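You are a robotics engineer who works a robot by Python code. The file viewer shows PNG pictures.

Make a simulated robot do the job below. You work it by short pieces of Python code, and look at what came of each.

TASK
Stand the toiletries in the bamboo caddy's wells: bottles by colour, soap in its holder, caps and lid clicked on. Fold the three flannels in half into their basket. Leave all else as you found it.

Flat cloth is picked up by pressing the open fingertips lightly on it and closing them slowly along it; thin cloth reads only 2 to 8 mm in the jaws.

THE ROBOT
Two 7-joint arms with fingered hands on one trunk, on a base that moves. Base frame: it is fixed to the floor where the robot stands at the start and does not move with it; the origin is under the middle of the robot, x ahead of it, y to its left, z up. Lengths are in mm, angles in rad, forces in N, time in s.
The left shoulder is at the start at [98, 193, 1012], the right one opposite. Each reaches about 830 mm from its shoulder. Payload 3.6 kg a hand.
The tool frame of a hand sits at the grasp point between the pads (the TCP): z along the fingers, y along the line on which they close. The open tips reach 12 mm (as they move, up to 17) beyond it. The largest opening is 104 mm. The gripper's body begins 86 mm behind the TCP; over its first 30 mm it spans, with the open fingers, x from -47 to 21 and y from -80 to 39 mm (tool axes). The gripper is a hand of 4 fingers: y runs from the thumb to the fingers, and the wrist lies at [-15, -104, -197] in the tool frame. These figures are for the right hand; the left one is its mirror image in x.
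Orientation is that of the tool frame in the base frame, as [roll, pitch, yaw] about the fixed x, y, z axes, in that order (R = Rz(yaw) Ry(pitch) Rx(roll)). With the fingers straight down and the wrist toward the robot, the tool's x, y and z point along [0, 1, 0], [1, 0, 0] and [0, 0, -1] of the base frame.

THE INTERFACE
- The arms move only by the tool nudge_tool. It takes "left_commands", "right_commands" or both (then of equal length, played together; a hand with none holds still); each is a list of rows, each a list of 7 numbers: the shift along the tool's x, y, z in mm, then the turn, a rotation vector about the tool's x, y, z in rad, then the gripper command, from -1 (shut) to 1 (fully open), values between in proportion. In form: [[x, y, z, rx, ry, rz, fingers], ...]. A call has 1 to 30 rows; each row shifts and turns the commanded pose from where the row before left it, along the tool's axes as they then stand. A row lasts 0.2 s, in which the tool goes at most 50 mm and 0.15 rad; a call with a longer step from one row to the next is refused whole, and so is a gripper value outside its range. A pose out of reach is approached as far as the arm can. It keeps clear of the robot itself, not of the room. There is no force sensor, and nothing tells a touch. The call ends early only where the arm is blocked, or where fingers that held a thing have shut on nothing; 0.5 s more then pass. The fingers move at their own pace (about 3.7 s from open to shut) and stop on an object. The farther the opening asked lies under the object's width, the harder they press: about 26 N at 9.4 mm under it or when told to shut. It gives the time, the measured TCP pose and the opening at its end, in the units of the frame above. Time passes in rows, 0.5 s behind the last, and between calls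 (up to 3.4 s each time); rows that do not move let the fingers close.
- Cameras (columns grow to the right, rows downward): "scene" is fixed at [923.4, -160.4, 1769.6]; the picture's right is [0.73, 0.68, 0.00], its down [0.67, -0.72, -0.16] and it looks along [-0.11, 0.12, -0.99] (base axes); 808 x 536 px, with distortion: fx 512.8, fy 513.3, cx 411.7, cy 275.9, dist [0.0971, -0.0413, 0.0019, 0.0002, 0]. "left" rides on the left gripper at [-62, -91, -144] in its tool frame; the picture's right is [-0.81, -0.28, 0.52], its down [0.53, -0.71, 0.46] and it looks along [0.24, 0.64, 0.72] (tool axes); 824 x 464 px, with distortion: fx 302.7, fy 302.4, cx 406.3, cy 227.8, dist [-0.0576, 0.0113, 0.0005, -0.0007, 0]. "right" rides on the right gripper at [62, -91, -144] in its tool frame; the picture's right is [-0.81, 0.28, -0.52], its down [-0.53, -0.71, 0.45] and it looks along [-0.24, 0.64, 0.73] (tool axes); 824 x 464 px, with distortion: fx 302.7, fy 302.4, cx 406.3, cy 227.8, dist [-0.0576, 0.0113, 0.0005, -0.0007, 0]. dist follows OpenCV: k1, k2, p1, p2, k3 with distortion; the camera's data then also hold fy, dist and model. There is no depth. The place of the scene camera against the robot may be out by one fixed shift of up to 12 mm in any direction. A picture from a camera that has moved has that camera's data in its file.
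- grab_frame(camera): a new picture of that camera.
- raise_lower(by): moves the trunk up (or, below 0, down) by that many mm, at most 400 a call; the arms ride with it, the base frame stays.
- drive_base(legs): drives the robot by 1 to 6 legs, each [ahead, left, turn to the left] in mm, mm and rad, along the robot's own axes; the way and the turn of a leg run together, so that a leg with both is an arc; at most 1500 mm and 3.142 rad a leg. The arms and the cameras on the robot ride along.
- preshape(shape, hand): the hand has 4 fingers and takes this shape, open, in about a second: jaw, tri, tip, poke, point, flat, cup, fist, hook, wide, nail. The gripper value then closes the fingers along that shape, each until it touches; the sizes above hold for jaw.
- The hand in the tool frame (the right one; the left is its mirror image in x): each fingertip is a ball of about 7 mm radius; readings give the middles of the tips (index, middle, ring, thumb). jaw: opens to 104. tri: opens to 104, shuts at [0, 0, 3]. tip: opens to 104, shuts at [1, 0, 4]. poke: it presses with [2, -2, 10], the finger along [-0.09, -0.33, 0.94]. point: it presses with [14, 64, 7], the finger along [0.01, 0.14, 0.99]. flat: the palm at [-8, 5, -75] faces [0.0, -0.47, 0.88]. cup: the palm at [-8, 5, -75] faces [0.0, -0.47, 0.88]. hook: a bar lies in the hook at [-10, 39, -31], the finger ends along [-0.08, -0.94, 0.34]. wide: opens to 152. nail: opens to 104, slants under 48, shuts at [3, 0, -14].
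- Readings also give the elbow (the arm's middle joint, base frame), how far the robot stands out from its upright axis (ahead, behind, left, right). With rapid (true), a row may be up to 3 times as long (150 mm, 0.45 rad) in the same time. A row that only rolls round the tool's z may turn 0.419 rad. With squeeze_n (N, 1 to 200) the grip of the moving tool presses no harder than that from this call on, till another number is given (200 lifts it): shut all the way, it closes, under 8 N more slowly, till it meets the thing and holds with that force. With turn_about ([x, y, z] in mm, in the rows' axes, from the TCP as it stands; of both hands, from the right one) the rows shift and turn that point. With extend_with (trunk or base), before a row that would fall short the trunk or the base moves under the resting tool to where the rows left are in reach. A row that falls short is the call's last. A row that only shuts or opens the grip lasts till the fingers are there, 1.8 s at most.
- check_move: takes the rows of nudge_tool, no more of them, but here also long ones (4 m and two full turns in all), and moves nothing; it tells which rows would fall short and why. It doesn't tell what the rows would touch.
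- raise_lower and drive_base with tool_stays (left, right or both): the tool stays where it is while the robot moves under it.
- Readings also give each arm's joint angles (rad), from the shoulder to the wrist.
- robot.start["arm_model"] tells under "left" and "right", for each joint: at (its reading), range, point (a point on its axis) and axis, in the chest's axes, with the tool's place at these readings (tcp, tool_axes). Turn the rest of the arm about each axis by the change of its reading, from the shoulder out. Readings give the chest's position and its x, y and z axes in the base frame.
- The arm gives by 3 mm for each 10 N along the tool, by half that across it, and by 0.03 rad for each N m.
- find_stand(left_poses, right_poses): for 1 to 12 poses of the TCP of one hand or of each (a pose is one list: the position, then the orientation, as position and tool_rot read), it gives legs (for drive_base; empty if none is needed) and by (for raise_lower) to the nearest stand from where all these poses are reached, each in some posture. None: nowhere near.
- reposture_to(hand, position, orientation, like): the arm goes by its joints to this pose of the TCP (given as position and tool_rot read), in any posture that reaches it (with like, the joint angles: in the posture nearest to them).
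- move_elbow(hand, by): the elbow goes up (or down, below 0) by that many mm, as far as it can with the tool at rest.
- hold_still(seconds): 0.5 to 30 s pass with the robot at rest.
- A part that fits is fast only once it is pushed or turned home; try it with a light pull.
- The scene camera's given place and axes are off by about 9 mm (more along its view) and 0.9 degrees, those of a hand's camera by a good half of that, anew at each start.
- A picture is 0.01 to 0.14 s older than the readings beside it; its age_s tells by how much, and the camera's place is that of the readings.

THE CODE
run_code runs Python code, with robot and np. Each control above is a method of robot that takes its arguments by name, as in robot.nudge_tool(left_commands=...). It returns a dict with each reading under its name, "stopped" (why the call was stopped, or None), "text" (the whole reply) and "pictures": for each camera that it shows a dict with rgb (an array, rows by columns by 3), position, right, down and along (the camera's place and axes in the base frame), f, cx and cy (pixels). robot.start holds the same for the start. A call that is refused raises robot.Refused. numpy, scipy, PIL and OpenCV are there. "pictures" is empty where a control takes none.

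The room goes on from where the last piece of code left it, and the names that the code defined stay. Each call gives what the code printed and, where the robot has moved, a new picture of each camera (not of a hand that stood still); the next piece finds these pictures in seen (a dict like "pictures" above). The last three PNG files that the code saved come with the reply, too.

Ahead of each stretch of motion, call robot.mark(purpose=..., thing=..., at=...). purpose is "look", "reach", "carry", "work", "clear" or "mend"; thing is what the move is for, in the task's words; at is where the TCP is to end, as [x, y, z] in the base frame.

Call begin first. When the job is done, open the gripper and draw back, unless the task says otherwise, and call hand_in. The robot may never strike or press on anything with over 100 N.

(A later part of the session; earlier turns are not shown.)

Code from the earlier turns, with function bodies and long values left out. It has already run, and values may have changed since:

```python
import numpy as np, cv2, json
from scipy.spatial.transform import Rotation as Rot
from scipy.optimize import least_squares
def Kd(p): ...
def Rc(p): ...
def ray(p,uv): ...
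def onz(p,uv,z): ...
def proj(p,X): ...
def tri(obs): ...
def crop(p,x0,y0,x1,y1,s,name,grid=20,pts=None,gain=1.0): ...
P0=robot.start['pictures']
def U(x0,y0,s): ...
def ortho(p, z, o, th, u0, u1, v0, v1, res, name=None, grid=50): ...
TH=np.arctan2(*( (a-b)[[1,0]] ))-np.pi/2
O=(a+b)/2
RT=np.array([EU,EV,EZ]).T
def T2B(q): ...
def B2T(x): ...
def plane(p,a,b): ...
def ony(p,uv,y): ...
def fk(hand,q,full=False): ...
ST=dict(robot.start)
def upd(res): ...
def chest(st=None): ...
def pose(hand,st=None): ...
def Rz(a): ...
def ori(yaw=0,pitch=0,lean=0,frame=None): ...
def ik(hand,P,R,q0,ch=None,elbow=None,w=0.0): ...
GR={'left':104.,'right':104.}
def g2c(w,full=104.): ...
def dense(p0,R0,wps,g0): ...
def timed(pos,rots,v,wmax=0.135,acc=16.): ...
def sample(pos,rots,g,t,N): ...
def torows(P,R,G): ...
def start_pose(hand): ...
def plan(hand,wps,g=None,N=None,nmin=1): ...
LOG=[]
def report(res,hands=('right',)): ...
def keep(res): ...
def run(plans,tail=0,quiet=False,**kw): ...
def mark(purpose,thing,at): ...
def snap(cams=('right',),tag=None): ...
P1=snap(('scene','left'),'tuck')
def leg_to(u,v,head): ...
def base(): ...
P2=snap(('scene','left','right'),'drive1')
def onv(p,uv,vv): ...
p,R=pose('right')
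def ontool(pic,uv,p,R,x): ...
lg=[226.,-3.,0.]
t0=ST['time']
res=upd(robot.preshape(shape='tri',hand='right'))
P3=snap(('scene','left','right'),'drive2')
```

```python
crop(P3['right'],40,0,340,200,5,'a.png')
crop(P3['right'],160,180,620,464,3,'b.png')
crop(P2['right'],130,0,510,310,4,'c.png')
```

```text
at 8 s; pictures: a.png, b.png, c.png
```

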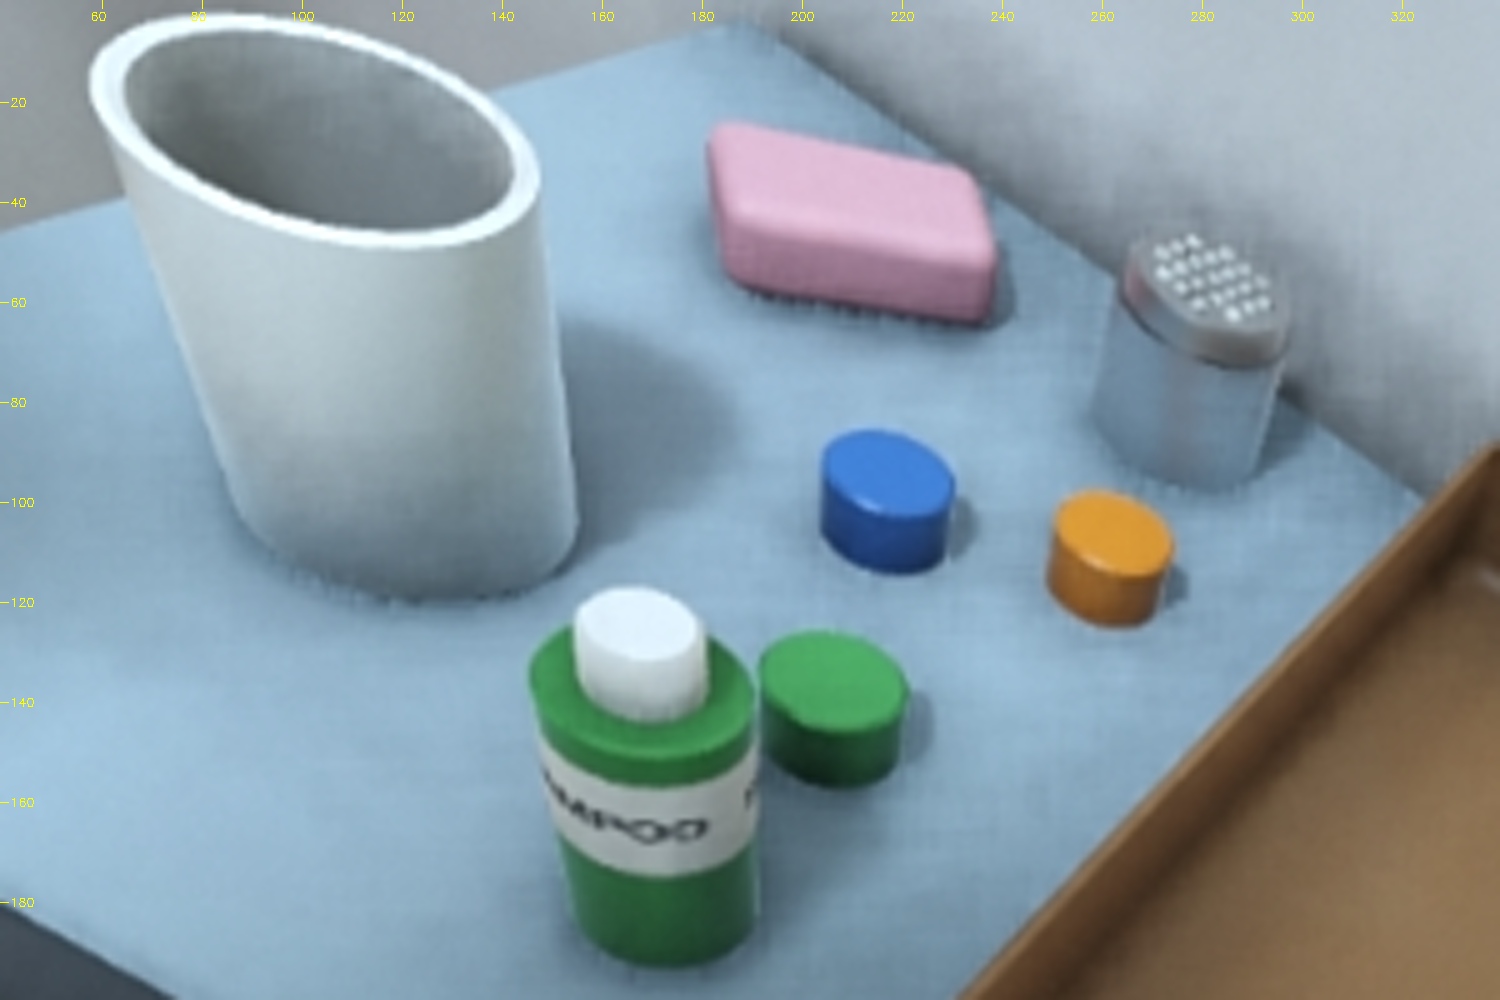

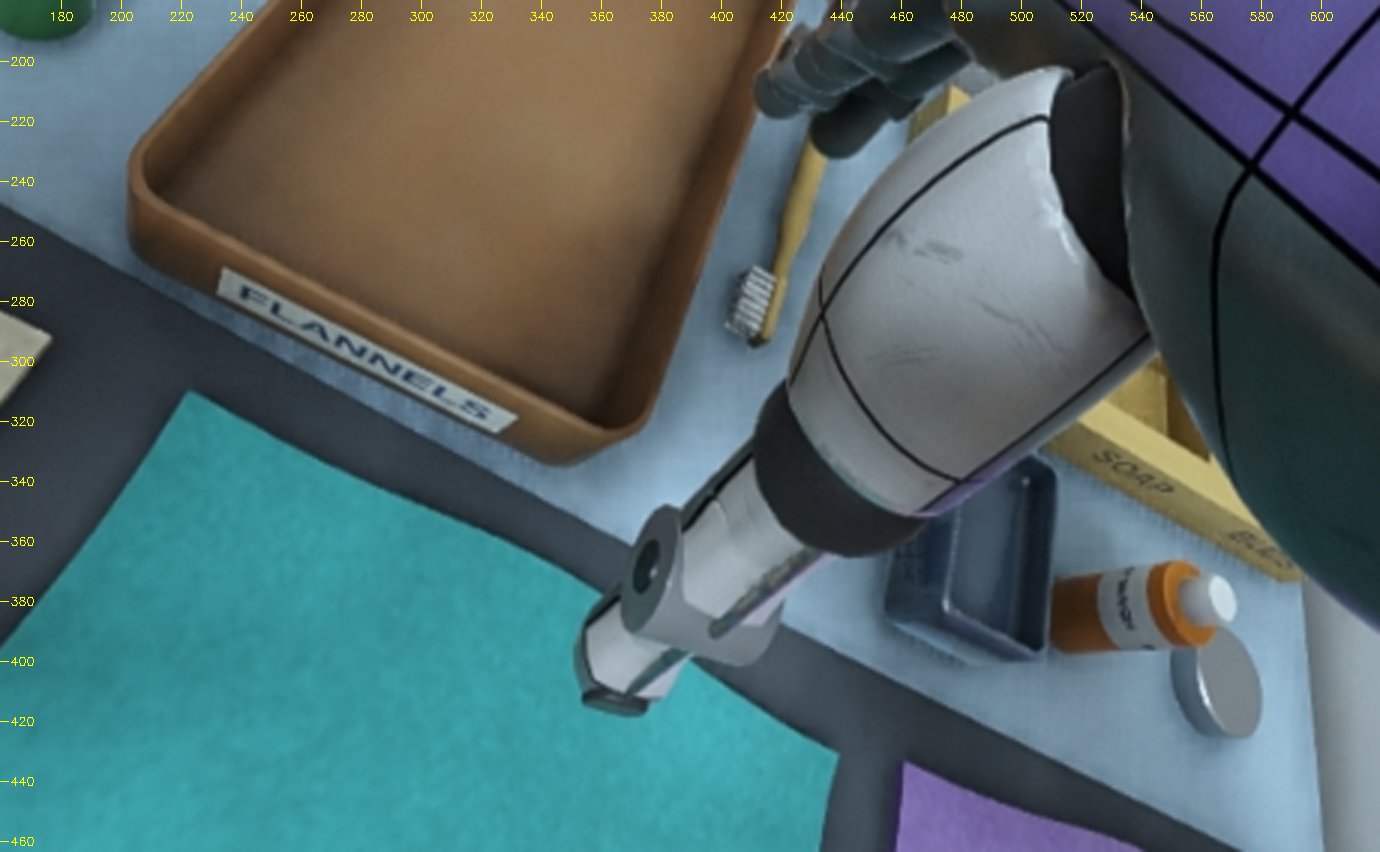

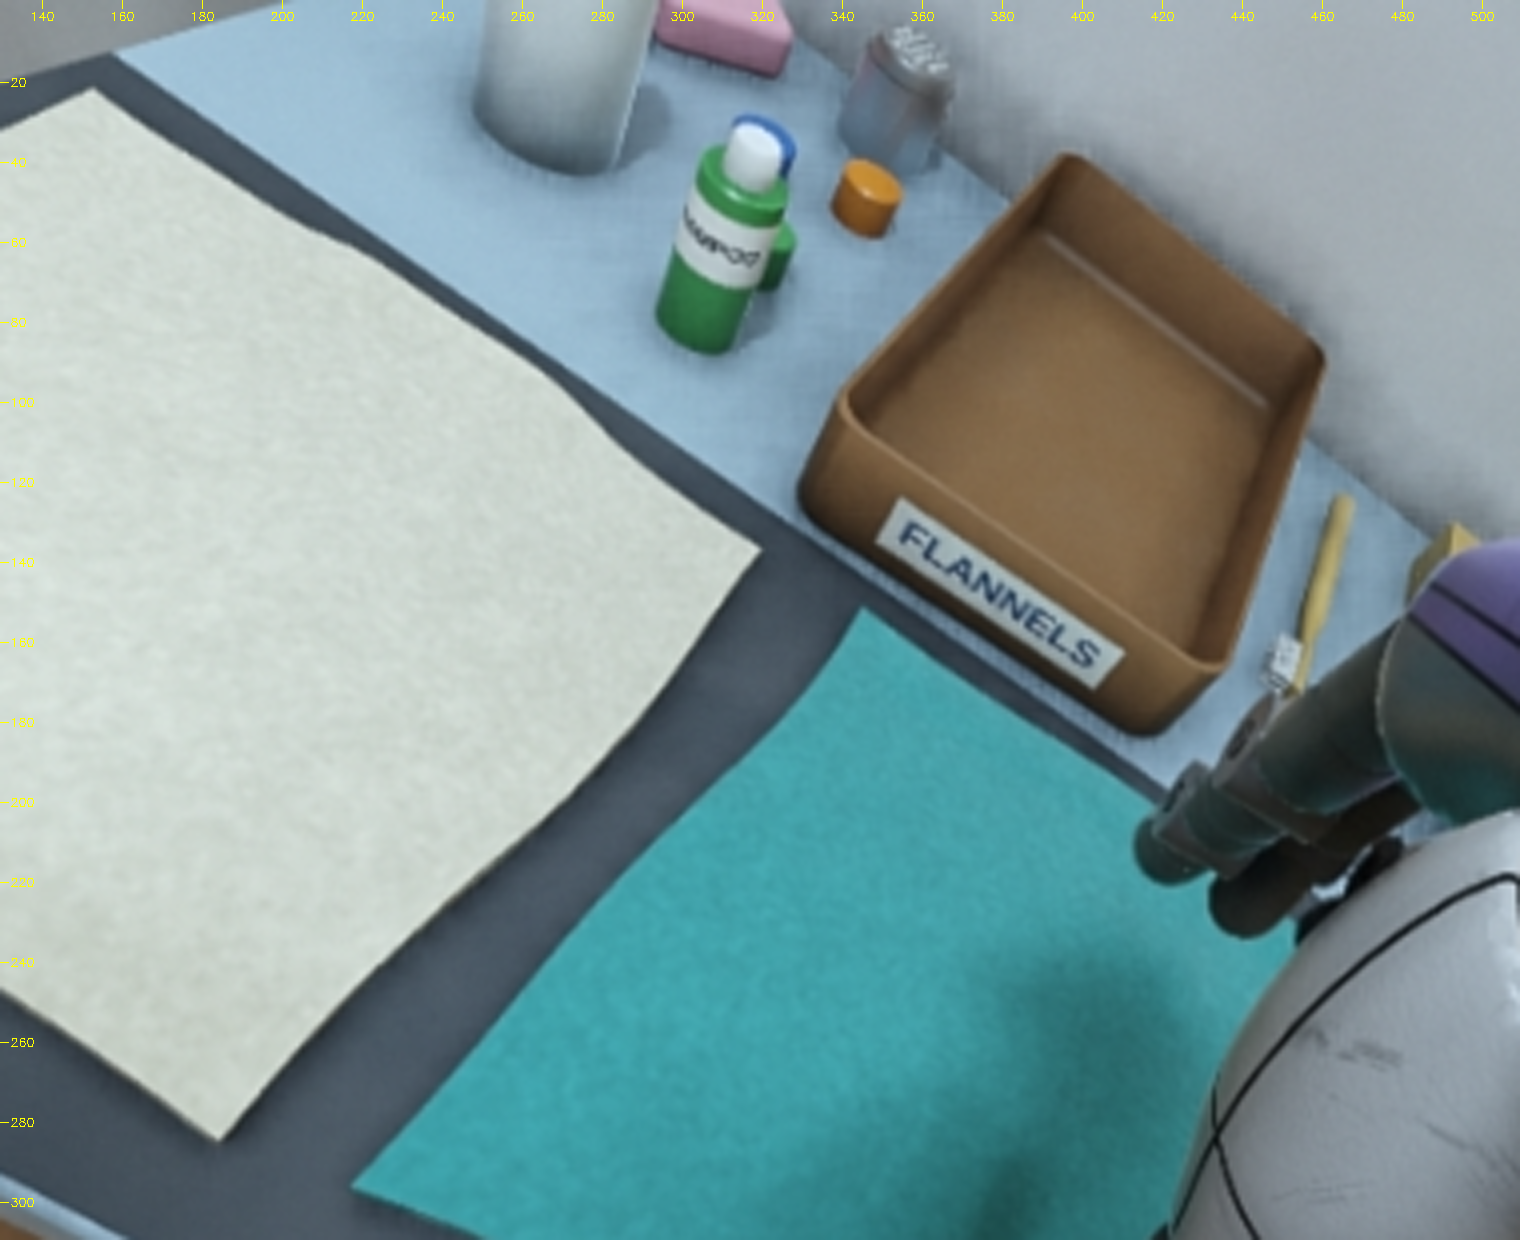

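```python
crop(P3['left'],330,0,640,190,5,'a.png',gain=1.3)
crop(P2['left'],280,0,500,200,5,'b.png',gain=1.3)
crop(P3['left'],400,130,730,400,4,'c.png',gain=1.2)
```

```text
at 8 s; pictures: a.png, b.png, c.png
```

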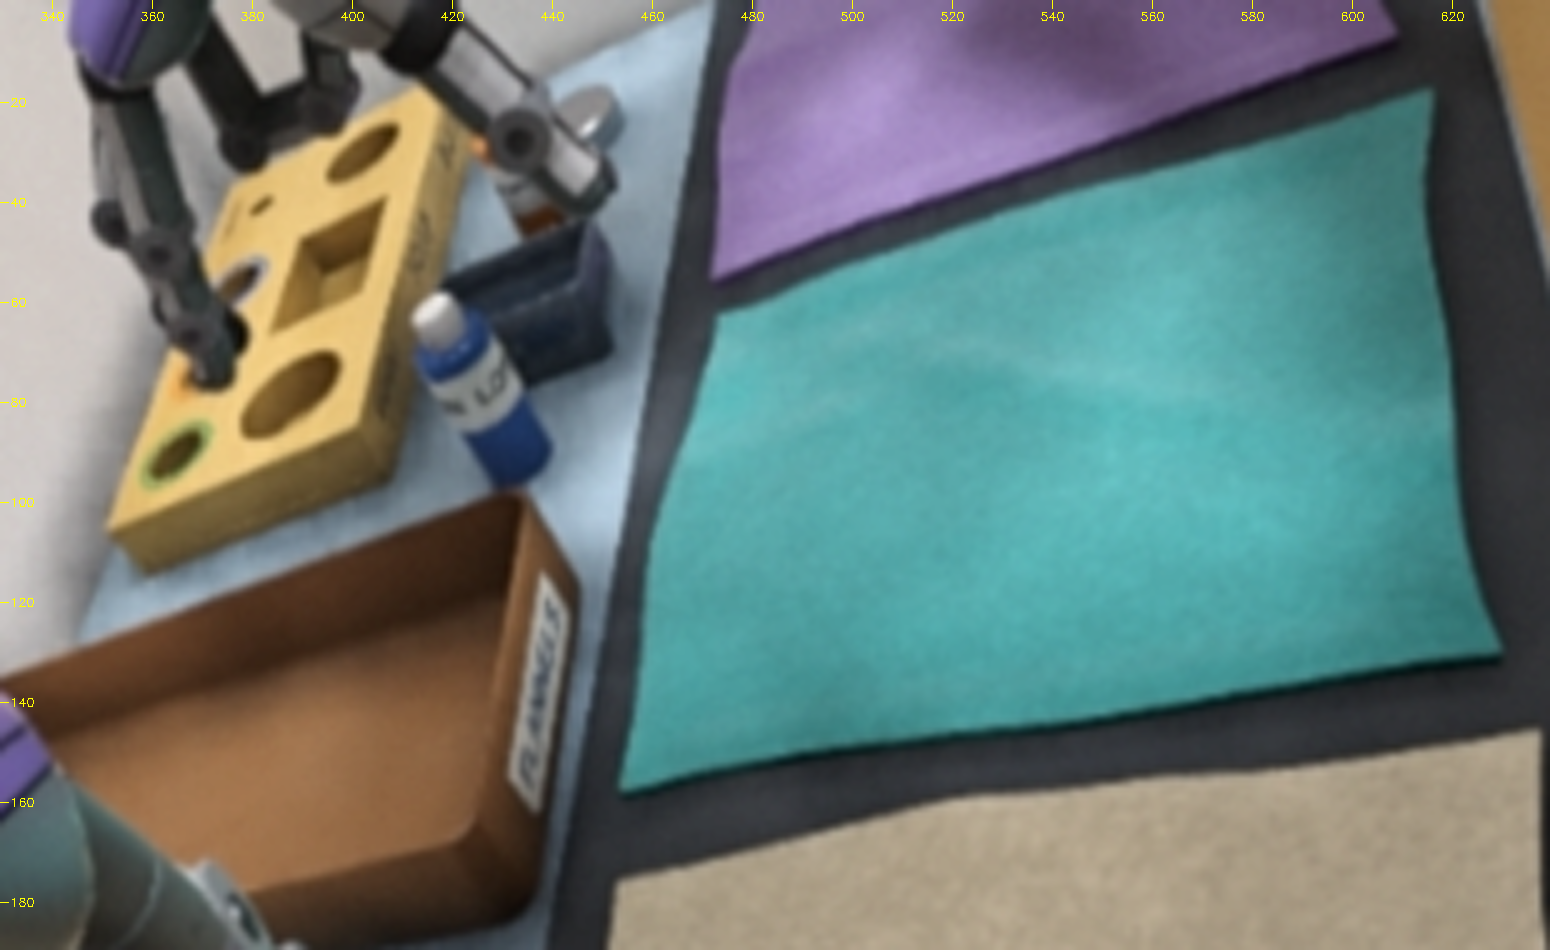

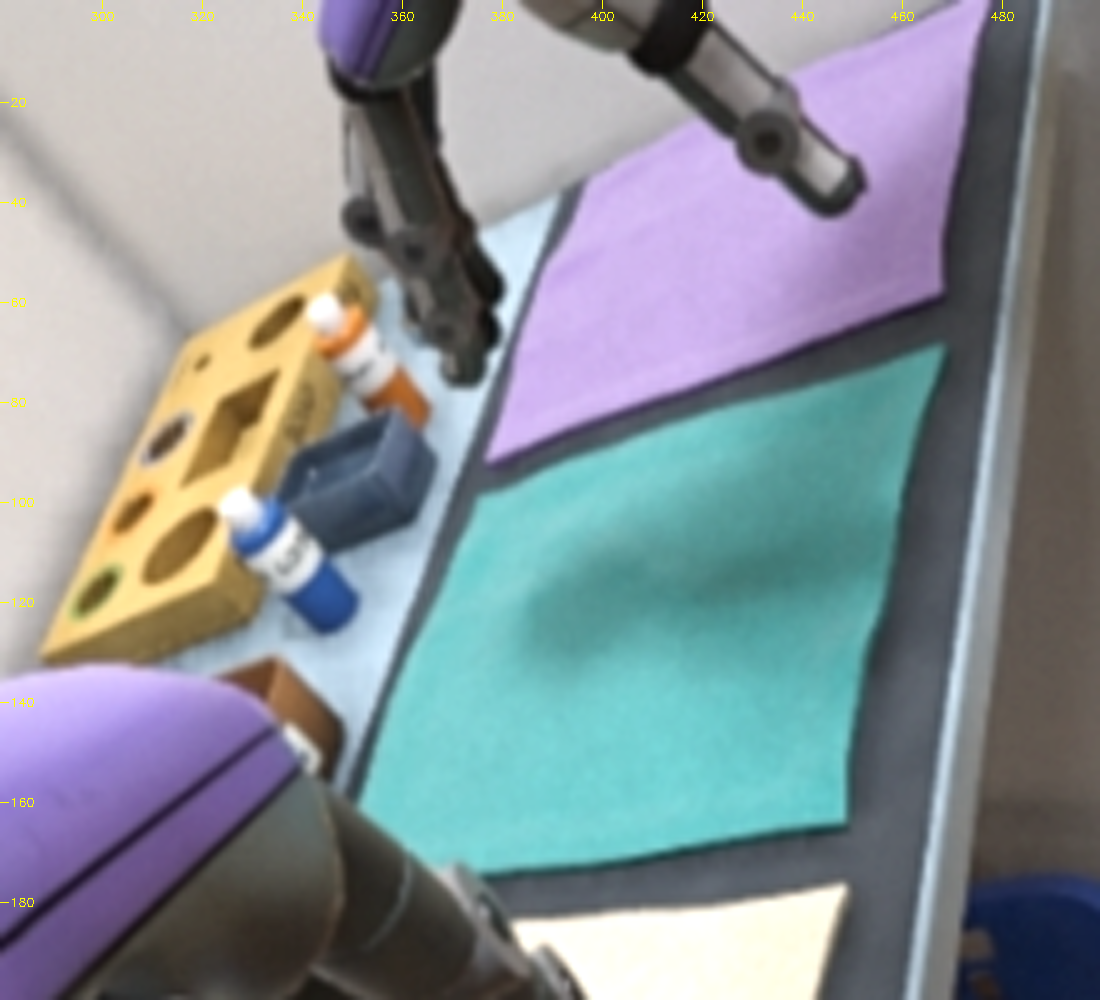

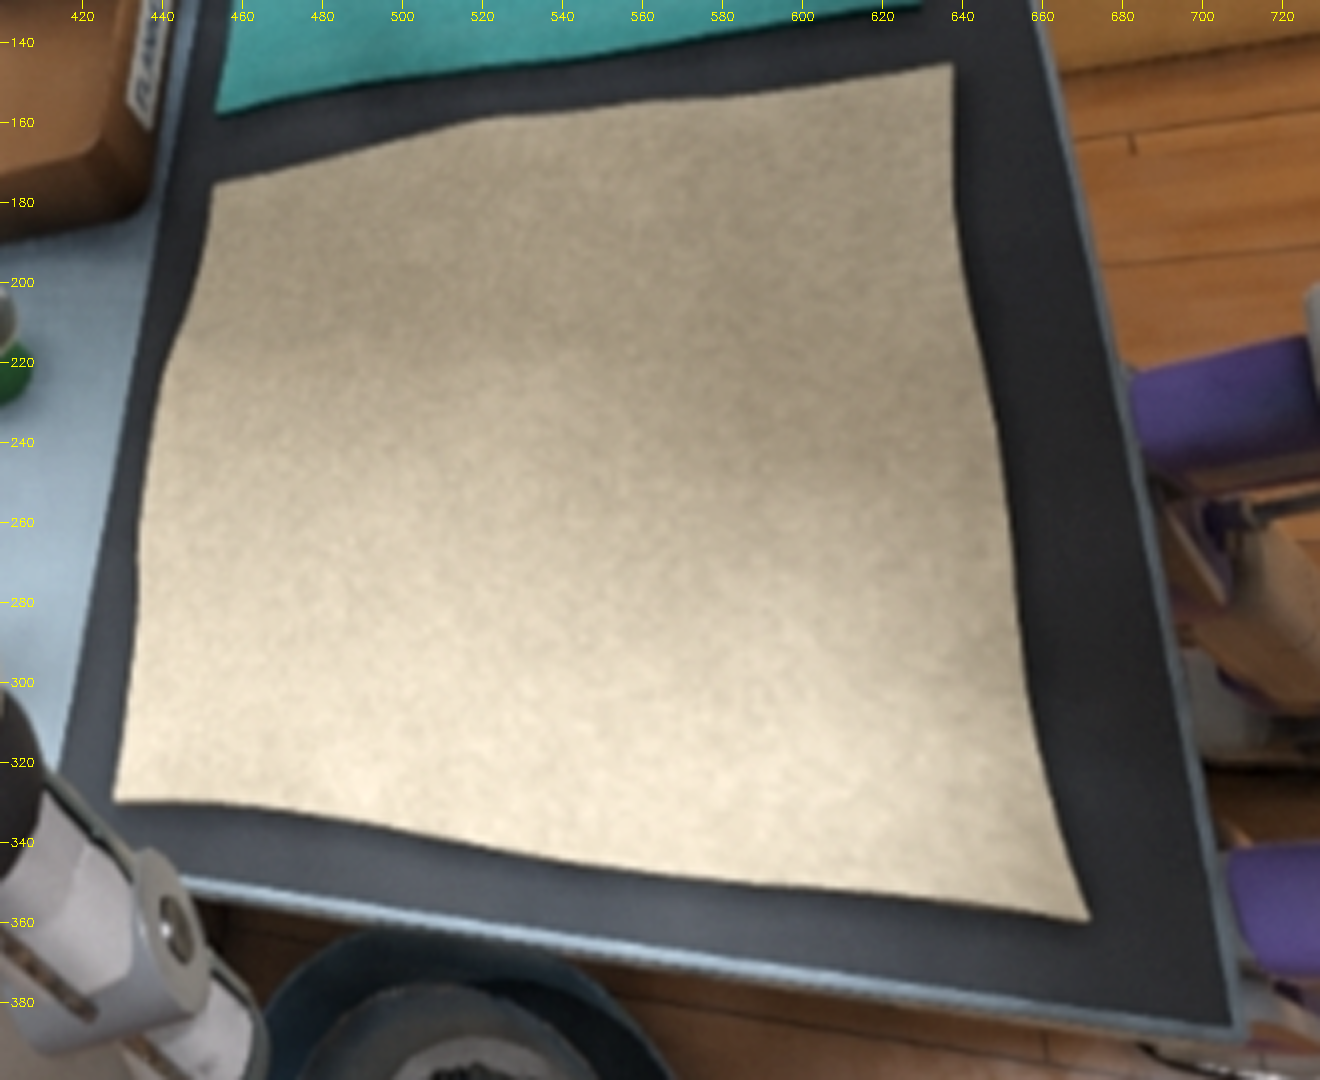

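```python
V={'S0':('scene',P0['scene']),'R0':('right',P0['right']),'L0':('left',P0['left']),'R2':('right',P2['right']),'L2':('left',P2['left']),'R3':('right',P3['right']),'L3':('left',P3['left'])}
OB=[]
def add(view,f,**pts):
    for k,xy in pts.items(): OB.append((view,k,np.array(f(*xy))))
add('S0',U(300,50,3),cream_nl=(428,47),cream_fl=(753,146),cream_nr=(325,354),cream_fr=(656,458),teal_nl=(318,391),teal_fl=(645,510),teal_nr=(196,707),teal_fr=(530,833),purp_nl=(187,760),purp_fl=(526,879),purp_fr=(416,1237))
add('S0',U(500,90,5),gneck=(401,401),gcap=(488,474),bcap=(648,445),ocap=(683,557),matl=(325,32))
add('S0',U(440,290,5),bneck=(455,155),oneck=(352,539),lid=(268,766),cad_nl=(585,258),cad_fl=(960,365),cad_fr=(808,1136),cad_nr=(418,1015),wcup=(678,406),wbuds=(563,934),wg=(856,437),wo=(819,609),wb=(782,787),wbr=(741,989),ws_nl=(572,540),ws_fl=(716,581),ws_fr=(670,799),ws_nr=(526,755))
add('L0',U(300,0,4),teal_nl=(863,794),teal_nr=(1293,258),teal_fr=(757,203),teal_fl=(432,583),cream_nr=(824,862),cream_fr=(385,650),purp_nl=(1333,185),purp_fl=(785,163),bneck=(523,132),cad_fl=(345,191),wcup=(490,132),wg=(410,146),wo=(474,70),lab_tr=(476,394),lab_br=(497,431),lab_tl=(355,541),lab_bl=(379,578))
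add('R0',U(200,0,4),teal_nl=(139,247),teal_nr=(771,508),teal_fr=(765,196),cream_nr=(46,221),purp_nl=(845,529),purp_fl=(811,216),purp_fr=(1135,390),oneck=(977,93),lid=(1031,254),wbuds=(1045,144),wbr=(1026,94),cad_nr=(1104,211))
add('R3',U(40,0,5),gneck=(638,623),gcap=(833,679),bcap=(888,473),ocap=(1113,533))
add('R3',U(160,180,3),cream_fr=(52,338),teal_fl=(189,390),teal_fr=(840,753),purp_fl=(903,759),oneck=(1217,598),lid=(1226,681),lab_tl=(222,267),lab_bl=(217,292),lab_tr=(518,415),lab_br=(499,434))
add('R2',U(130,0,4),cream_fl=(93,87),cream_fr=(763,549),cream_nr=(219,1141),teal_fl=(863,606),teal_nl=(350,1186),matl=(110,53),gneck=(757,140),ocap=(872,178),lab_tl=(901,497),lab_bl=(875,541),lab_tr=(1126,651),lab_br=(1096,689),cad_fl=(1455,522))
add('L3',U(330,0,5),purp_fl=(711,279),purp_nl=(1398,33),teal_fr=(718,315),teal_nr=(1434,87),teal_nl=(1502,652),teal_fl=(620,792),cream_fr=(616,880),cream_nr=(1541,728),bneck=(434,308),cad_fl=(106,531),wg=(176,456),wcup=(291,395),wbuds=(363,152),wbr=(261,207),ws_fl=(272,333),ws_nr=(386,196),ws_fr=(301,238),lab_tr=(545,571),lab_br=(569,610),lab_tl=(508,775),lab_bl=(535,813))
add('L3',U(400,130,4),cream_fl=(114,800),cream_nl=(1091,920))
add('L2',U(280,0,5),purp_fl=(485,463),purp_nl=(944,292),teal_fr=(478,496),teal_nr=(945,344),teal_nl=(847,822),cream_nr=(847,884),bneck=(235,499),oneck=(322,305),cad_fl=(40,658),wg=(96,593),wo=(133,512),wb=(168,438),wcup=(181,545),wbuds=(278,323),wbr=(202,362),cad_nr=(347,254))
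CAL={c:np.zeros(6) for c in('scene','left','right')}
def corr(cam,p,cal=None,d=None):
    c=(cal or CAL)[cam];R=Rc(p)
    pos=np.array(p['position'])+R@c[:3];R2=R@Rot.from_rotvec(c[3:]/1000).as_matrix()
    if d is not None:
        pos=pos+d[:3];R2=Rot.from_rotvec(d[3:]/1000).as_matrix()@R2
    q=dict(p);q['position']=pos;q['right'],q['down'],q['along']=R2.T;q['_R']=R2
    return q
def fproj(p,X):
    R=p['_R'] if '_R' in p else Rc(p)
    c=(np.atleast_2d(X)-p['position'])@R;d=p['dist']
    x=c[:,0]/c[:,2];y=c[:,1]/c[:,2];r2=x*x+y*y;k=1+d[0]*r2+d[1]*r2*r2
    return np.c_[p['f']*(x*k+2*d[2]*x*y+d[3]*(r2+2*x*x))+p['cx'],p['fy']*(y*k+d[2]*(r2+2*y*y)+2*d[3]*x*y)+p['cy']]
names=sorted({k for _,k,_ in OB});vs=list(V)
X0=np.array([tri([(V[v][1],uv) for v,k,uv in OB if k==n])[0] for n in names])
def unpack(x):
    cal={c:x[6*i:6*i+6] for i,c in enumerate(('scene','left','right'))}
    D=x[18:18+6*len(vs)].reshape(-1,6);X=x[18+6*len(vs):].reshape(-1,3);return cal,D,X
def f(x):
    cal,D,X=unpack(x);e=[]
    for i,v in enumerate(vs):
        p=corr(V[v][0],V[v][1],cal,D[i]);ob=[(names.index(k),uv) for vv,k,uv in OB if vv==v]
        e.append(((fproj(p,X[[o[0] for o in ob]])-np.array([o[1] for o in ob]))/0.4).ravel())
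    e+=[cal['scene']/[9,9,12,12,12,12],cal['left']/[3,3,4,6,6,6],cal['right']/[3,3,4,6,6,6],(D/[.5,.5,.5,1,1,1]).ravel()]
    return np.concatenate(e)
sol=least_squares(f,np.r_[np.zeros(18+6*len(vs)),X0.ravel()],loss='soft_l1',f_scale=2)
cal,D,X=unpack(sol.x);sd=np.sqrt(np.diag(np.linalg.inv(sol.jac.T@sol.jac)))
print(cal,sd[:18]);print(D);print('rms',np.sqrt(np.mean(sol.fun[:2*len(OB)]**2))*.4)
CAL.update({k:v.copy() for k,v in cal.items()})
PT={n:B2T(x) for n,x in zip(names,X)}
for n in names: print(n,PT[n])
```

```text
code16:43: RuntimeWarning: invalid value encountered in sqrt
  cal,D,X=unpack(sol.x);sd=np.sqrt(np.diag(np.linalg.inv(sol.jac.T@sol.jac)))
{'scene': array([ -9.39,  -0.59,  13.58, -12.4 ,  -0.38,  -0.76]), 'left': array([-5.48,  0.79,  1.32,  0.42,  6.54, -0.16]), 'right': array([ 3.03,  2.42,  2.19,  6.7 , -8.81, -5.79])} [4.07 4.11 3.43 4.17 4.15 2.21 1.83 1.63 2.21 2.41 2.17 2.08 1.79 1.71 2.29 1.73 2.93 2.15]
[[-0.02 -0.01 -0.02 -0.06 -0.05  0.01]
 [-0.02  0.01  0.09  0.24 -0.15 -0.45]
 [-0.01  0.19 -0.04 -0.09 -0.04  0.16]
 [-0.03 -0.05 -0.12 -0.15  0.41  0.23]
 [-0.02 -0.01  0.04 -0.02  0.21 -0.1 ]
 [ 0.09 -0.04  0.02 -0.05 -0.32  0.5 ]
 [ 0.01 -0.08  0.04  0.06 -0.1  -0.14]]
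rms 0.23344930323315294
bcap [417.33 225.83 821.97]
bneck [308.1  -92.52 875.87]
cad_fl [ 500.54 -102.21  836.27]
cad_fr [ 365.42 -301.87 1192.05]
cad_nl [ 226.74 -169.16 1392.82]
cad_nr [ 381.9  -366.38  834.86]
cream_fl [236.34 340.3  812.04]
cream_fr [236.23 123.35 812.11]
cream_nl [ 16.03 341.89 811.77]
cream_nr [ 16.54 124.02 811.24]
gcap [364.47 197.19 822.99]
gneck [315.84 192.08 875.55]
lab_bl [263.75  98.07 818.  ]
lab_br [266.9   12.34 817.71]
lab_tl [263.18  97.94 838.2 ]
lab_tr [267.08  13.26 837.31]
lid [ 315.26 -308.68  816.92]
matl [261.36 357.61 804.02]
ocap [440.39 188.48 822.04]
oneck [ 310.51 -224.77  874.79]
purp_fl [ 236.95 -154.01  811.41]
purp_fr [ 234.99 -369.71  812.98]
purp_nl [  16.98 -150.1   810.75]
teal_fl [240.33  89.26 812.08]
teal_fr [ 230.57 -127.49  813.65]
teal_nl [ 20.72  99.95 810.72]
teal_nr [  11.93 -116.78  811.5 ]
wb [ 477.17 -257.33  836.71]
wbr [ 480.15 -323.68  836.46]
wbuds [ 420.13 -326.28  836.31]
wcup [ 412.66 -146.66  836.27]
wg [ 472.95 -137.03  836.52]
wo [ 474.94 -196.91  836.8 ]
ws_fl [ 438.89 -199.71  837.54]
ws_fr [ 442.82 -273.36  836.39]
ws_nl [ 229.91 -206.62 1411.22]
ws_nr [ 394.27 -275.15  835.84]
at 8 s; pictures: none, as the robot has not moved
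```

```python
Lp=corr('left',P3['left']);p,R=pose('right');l=U(330,0,5)
tips=np.array(ST['right_fingertips'])
uv=fproj(Lp,p+tips@R.T);print(uv)
for n,xy,x in[('idx tip',(212,368),8.3),('idx DIP',(188,333),9),('idx PIP',(158,253),10),('idx base',(122,85),12),('mid PIP',(112,222),-9),('ring PIP',(242,150),-28),('ring DIP',(330,108),-27),('th tip',(585,185),0),('th IP',(518,140),0),('th MCP',(412,35),0),('palm corner',(72,35),5)]:
    print(n,ontool(Lp,l(*xy),p,R,x))
crop(P3['left'],335,0,465,90,10,'a.png',gain=1.8,grid=10,pts=uv)
Rp=corr('right',P3['right']);uv=fproj(Rp,p+tips@R.T);print(uv)
crop(P3['right'],330,120,640,440,4,'b.png',gain=1.6,pts=uv)
```

```text
[[373.2   75.45]
 [376.01  69.02]
 [393.63   6.97]
 [446.45  39.95]]
idx tip [ 8.3  57.75 -1.05]
idx DIP [  9.    56.78 -13.7 ]
idx PIP [ 10.    48.46 -37.53]
idx base [ 12.    26.8  -77.84]
mid PIP [ -9.    67.85 -43.  ]
ring PIP [-28.    31.64 -36.29]
ring DIP [-27.     1.79 -35.56]
th tip [  0.   -61.88  -1.32]
th IP [  0.   -51.45 -18.63]
th MCP [  0.   -39.7  -51.72]
palm corner [  5.    34.9  -90.88]
[[418.59 211.11]
 [437.13 224.37]
 [506.83 287.43]
 [366.09 392.99]]
at 8 s; pictures: a.png, b.png
```

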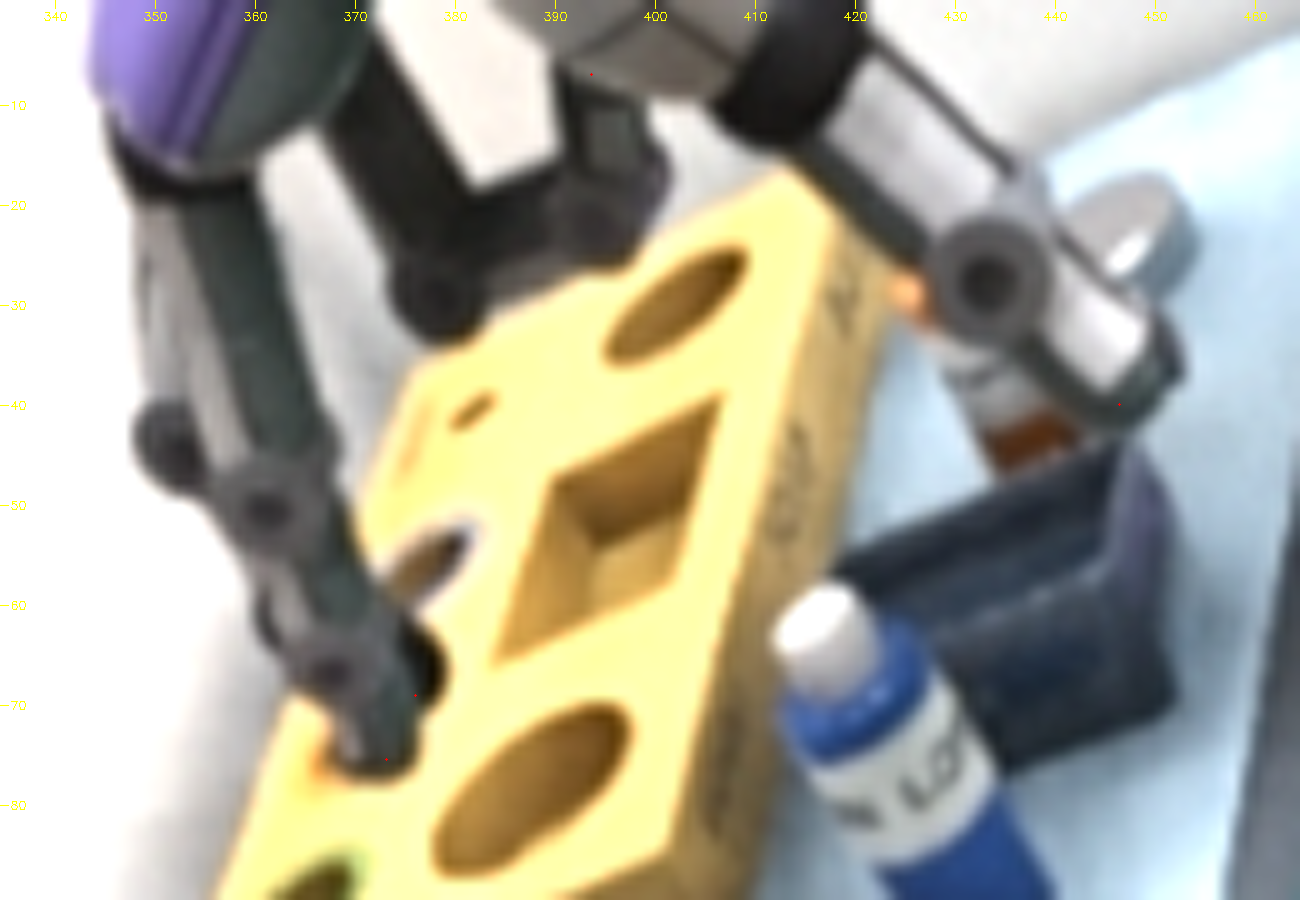

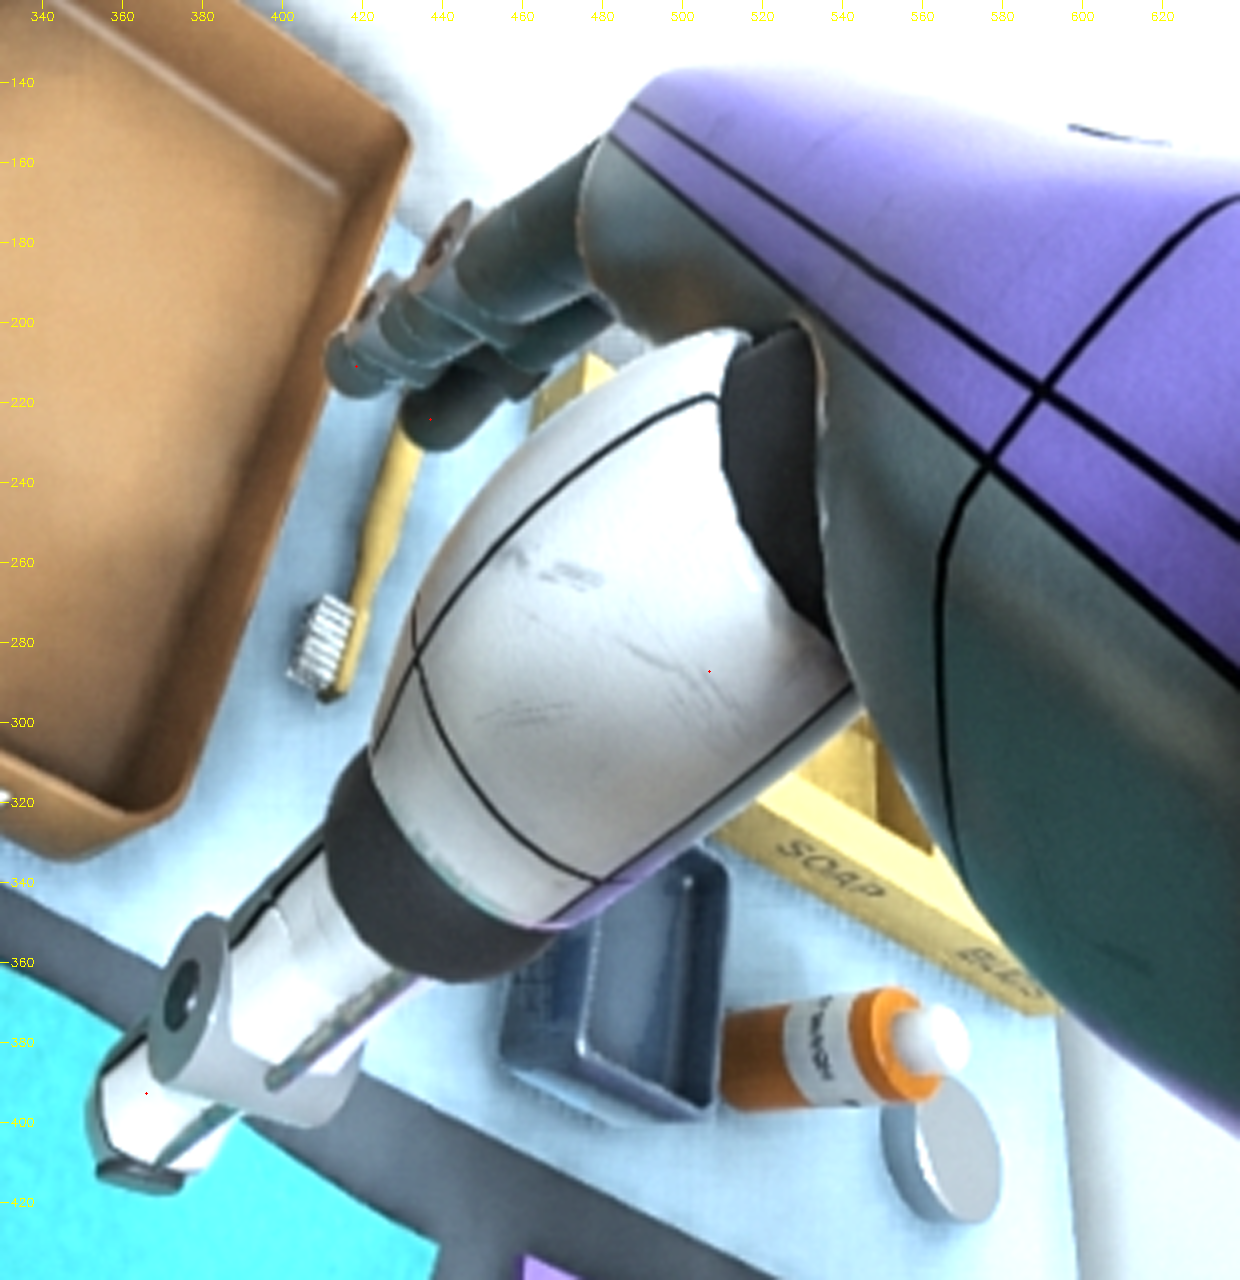

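```python
Sc=corr('scene',P0['scene']);R0c=corr('right',P0['right']);L0c=corr('left',P0['left']);L2c=corr('left',P2['left']);L3c=corr('left',P3['left']);R3c=corr('right',P3['right']);R2c=corr('right',P2['right']);L1c=corr('left',P1['left'])
for n,uv in dict(nl=(434,58.5),nr=(306.5,425.5),fr=(607,533),fl=(706.5,136.5)).items(): print(n,B2T(onz(Sc,uv,805)))
r=U(0,0,2);l=U(300,0,2);s=U(0,0,2)
for n,p,uv in [('backwall',R0c,r(318,270)),('backwall',R0c,r(30,195)),('backwall L',L0c,l(135,745)),('backwall L2',L2c,(386,450)),('rightwall',R0c,r(717,500)),('rightwall',R0c,r(716,605)),('rightwall L',L0c,l(640,393)),('rightwall L',L0c,l(755,432)),('rightwall L2',L2c,(530,188)),('frame L',L0c,l(760,440)),('frame L',L0c,l(805,453)),('frame L2',L2c,(565,186))]:
    print(n,B2T(onz(p,uv,0)))
print('back edge R3',B2T(onz(R3c,U(40,0,5)(900,128),805)),B2T(onz(R3c,U(40,0,5)(1380,465),805)))
print('right edge R3',B2T(onz(R3c,U(160,180,3)(1305,620),805)),B2T(onz(R3c,U(160,180,3)(1322,840),805)))
# corner of the two walls: vertical line seen in several pictures
def vline(obs):
    A=[];b=[]
    for p,uv in obs:
        v=ray(p,uv)@RT;o=B2T(p['position']);n=np.array([v[1],-v[0]]);n/=np.linalg.norm(n);A.append(n);b.append(n@o[:2])
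    return np.linalg.lstsq(np.array(A),np.array(b),rcond=None)[0]
print('corner',vline([(R2c,(790,87)),(L2c,(280,24)),(R0c,(480,15)),(L1c,(60,128))]))
ortho(Sc,805,O,TH,240,570,-420,400,0.55,'a.png',grid=50)
```

```text
nl [ -4.8 354.4 805. ]
nr [  -5.5  -385.12  805.  ]
fr [ 539.41 -386.53  805.  ]
fl [536.63 356.69 805.  ]
backwall [548.6  378.67   0.  ]
backwall [546.76 753.78   0.  ]
backwall L [545.56 738.38   0.  ]
backwall L2 [547.99 680.19   0.  ]
rightwall [ 219.44 -409.31    0.  ]
rightwall [  -7.67 -405.01    0.  ]
rightwall L [ 156.14 -398.73    0.  ]
rightwall L [ -23.19 -400.26    0.  ]
rightwall L2 [  78.72 -403.87    0.  ]
frame L [ -34.97 -389.8     0.  ]
frame L [ -93.27 -394.47    0.  ]
frame L2 [ -58.26 -391.53    0.  ]
back edge R3 [536.68 312.63 805.  ] [538.32 168.57 805.  ]
right edge R3 [ 370.23 -387.72  805.  ] [ 277.75 -386.    805.  ]
corner [ 540.16 -393.61]
at 8 s; pictures: a.png
```

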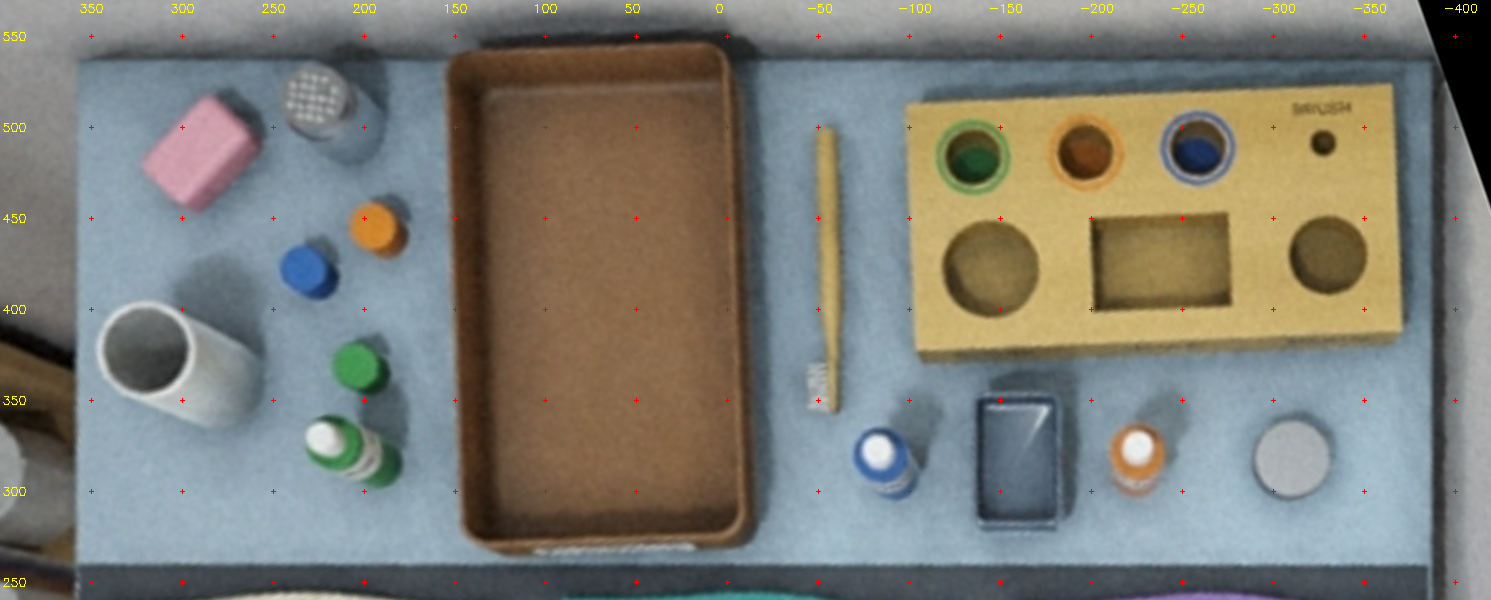

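```python
from scipy import ndimage as ndi
# ---------- hand model ----------
def handcaps(tips,hand='right',shape='tri'):
    t=np.array(tips,float).copy()
    if hand=='left': t[:,0]*=-1
    C=[]
    for i,(mx,bul) in enumerate([(12,8),(-9,26),(-30,20)]):
        m=np.array([mx,24,-82.]);tp=t[i]
        if tp[2]<-25:
            pip=np.array([mx,31,-36.]);dip=np.array([mx+1,2,-35.])
            C+=[(m,pip,9),(pip,dip,8),(dip,tp,7.5)];continue
        ch=tp-m;n=np.array([0,ch[2],-ch[1]]);n/=np.linalg.norm(n)
        pip=m+ch*.53+n*bul;dip=m+ch*.83+n*bul*.5
        C+=[(m,pip,9),(pip,dip,8),(dip,tp,7.5)]
    b=np.array([0,-22,-100.]);tp=t[3]
    mcp=b+(tp-b)*.47;ip=b+(tp-b)*.79
    C+=[(b,mcp,19),(mcp,ip,11.5),(ip,tp,8.5)]
    C+=[(np.array([8,20,-88.]),np.array([-30,20,-88.]),16),(np.array([-12,10,-95.]),np.array([-15,-55,-140.]),34),(np.array([-15,-55,-140.]),np.array([-15,-104,-197.]),42),(np.array([62,-91,-144.]),np.array([70,-105,-160.]),18)]
    if hand=='left': C=[(a*[-1,1,1],b*[-1,1,1],r) for a,b,r in C]
    return C
def tips_for(w,shape='tri'):
    h=w/2+7.3
    if shape=='jaw': return [[6,h,3.5],[-11,h,4],[-28,h+1,0],[0,-h,2.5]]
    return [[8.3,h,3],[-9,h,4],[-26,-6,-52],[0,-h,2.5]]
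def spheres(C):
    S_=[]
    for a,b,r in C:
        n=max(2,int(np.linalg.norm(b-a)/6)+1)
        S_+=[[*(a+(b-a)*s),r] for s in np.linspace(0,1,n)]
    return np.array(S_)
OBST={}
def sdf(o,X):
    if o[0]=='cyl':
        _,u,v,r,z0,z1=o;a=np.hypot(X[:,0]-u,X[:,1]-v)-r;b=np.maximum(X[:,2]-z1,z0-X[:,2]);d=np.c_[a,b]
    else:
        _,u,v,hu,hv,th,z0,z1=o;c,s_=np.cos(np.radians(th)),np.sin(np.radians(th));du=X[:,0]-u;dv=X[:,1]-v
        d=np.c_[abs(du*c+dv*s_)-hu,abs(-du*s_+dv*c)-hv,np.maximum(X[:,2]-z1,z0-X[:,2])]
    return np.linalg.norm(np.maximum(d,0),axis=1)+np.minimum(d.max(1),0)
OBST.update(back=('box',647,0,100,2000,0,0,3000),rwall=('box',450,-498,550,100,0,0,3000),table=('box',267,-15,272,371,0,780,805),mop=('cyl',275,455,16,0,2000),shelf=('box',0,865,2000,100,0,0,3000),
 bB=('cyl',308,-92.5,14,805,875),oB=('cyl',310.5,-225,14,805,875),gB=('cyl',316,192,14,805,875),gC=('cyl',364.5,197,13,805,823),bC=('cyl',417,226,13,805,823),oC=('cyl',440,188.5,13,805,823),
 cup=('cyl',362,281,24,805,893),jar=('cyl',500,207,19,805,860),soap=('box',482,285,25,19,-38,805,825),lid=('cyl',315,-309,21,805,817),holder=('box',314,-161,36,23,0,805,843),
 basket=('box',395,63,133,78,1.5,805,852),caddy=('box',441,-234,65,131,1.5,805,836.5),brush=('box',420,-56,80,8,0,805,818))
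def clear(hand,pl,skip=(),shape='tri',held=None,arm=True,lim=12,q0=None,out=None):
    P,R,G=pl;best={}
    q=np.array(ST[hand+'_joint angles'] if q0 is None else q0);emax=0;qs=[]
    Pd=[];
    for i in range(len(P)):
        sub=[(P[i],R[i],G[i])]
        if i+1<len(P): sub+=[(P[i]*(1-a)+P[i+1]*a,R[i],G[i]) for a in(.33,.67)]
        for j,(p,r,g) in enumerate(sub):
            tp=np.array(tips_for(g,shape),float)
            if hand=='left': tp[:,0]*=-1
            Sp=spheres(handcaps(tp,hand)+(held or []));X=B2T(p+Sp[:,:3]@r.T);rad=Sp[:,3]
            if arm and j==0:
                q,e,E,W=ik(hand,p,r,q);emax=max(emax,e);qs.append(q)
                A=np.array([B2T(E+(W-E)*s) for s in(0,.25,.5,.75,1)]);X=np.r_[X,A];rad=np.r_[rad,70,60,72,62,55]
            for k,o in OBST.items():
                if k in skip: continue
                d=(sdf(o,X)-rad).min()
                if d<best.get(k,(1e9,))[0]: best[k]=(round(float(d),1),i)
    print('clear',{k:v for k,v in best.items() if v[0]<lim or (k in('rwall','back','mop','shelf') and v[0]<50)},'rows',len(P)-1,*(('ikerr',round(emax,1),'elbow',B2T(E).round(),'q',q) if arm else ()))
    return q
ST['chest position']
def W(u,v,z,R=None,**k):
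    d=dict(p=T2B([u,v,z]),**k)
    if R is not None: d['R']=R
    return d
for yaw in(0,-15):
    pl=plan('right',[W(300,-100,925,ori(yaw),g=50),W(308,-92.5,850,g=44),W(308,-92.5,915,g=28),W(477,-257,915),W(477,-257,854)])
    clear('right',pl,skip=('bB',))
```

```text
clear {'back': (12.4, 12), 'rwall': (20.0, 5), 'caddy': (6.0, 14)} rows 14 ikerr 7.4 elbow [  81. -268. 1040.] q [ 2.42  1.07 -1.75  1.17 -1.57  0.95 -3.  ]
clear {'back': (16.4, 12), 'rwall': (27.8, 5), 'caddy': (6.0, 14)} rows 14 ikerr 0.0 elbow [  89. -263.  993.] q [ 2.06  1.04 -1.16  1.23 -2.01  1.2  -2.69]
at 8 s; pictures: none, as the robot has not moved
```

```python
def look(tag,cams=('right',)):
    o=snap(cams,tag)
    for c in cams:
        V[c[0].upper()+'_'+tag]=(c,o[c]); VST[c[0].upper()+'_'+tag]=LOG[-1]['st']
    return o
VST={'S0':LOG[0]['st'],'R0':LOG[0]['st'],'L0':LOG[0]['st'],'R2':LOG[2]['st'],'L2':LOG[2]['st'],'R3':LOG[3]['st'],'L3':LOG[3]['st']}
print([l_['tag'] for l_ in LOG])
GR['right']=104
pl=plan('right',[W(306,-92,902,ori(-20),g=50)])
clear('right',pl)
mark('reach','blue bottle',T2B([308,-92.5,850]))
res=run({'right':pl},tail=2)
o=look('b1',('right','left','scene'))
```

```text
['start', 'tuck', 'drive1', 'drive2']
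clear {'rwall': (35.2, 5)} rows 5 ikerr 0.0 elbow [  40. -293. 1011.] q [ 2.13  1.22 -1.14  2.24 -2.02  1.7  -1.89]
right rows 7 err [ 0.2  -0.21 -0.5 ] [0.07 0.19 0.23]
t 9.4 stopped: None
right T [306.2 -92.2 901.5] w 48.6 elbowT [  40. -293. 1009.] q [2.107, 1.223, -1.114, 2.234, -2.018, 1.7, -1.899]
   tips [[8.9, 30.9, 3.6], [-7.9, 32.0, 4.1], [-25.3, -7.2, -55.5], [0.2, -32.4, 2.7]]
   TEXT ["right joints allow a turn about the tool's z of: [5.061, -0.873]"]
at 9 s; pictures: scene, right
```

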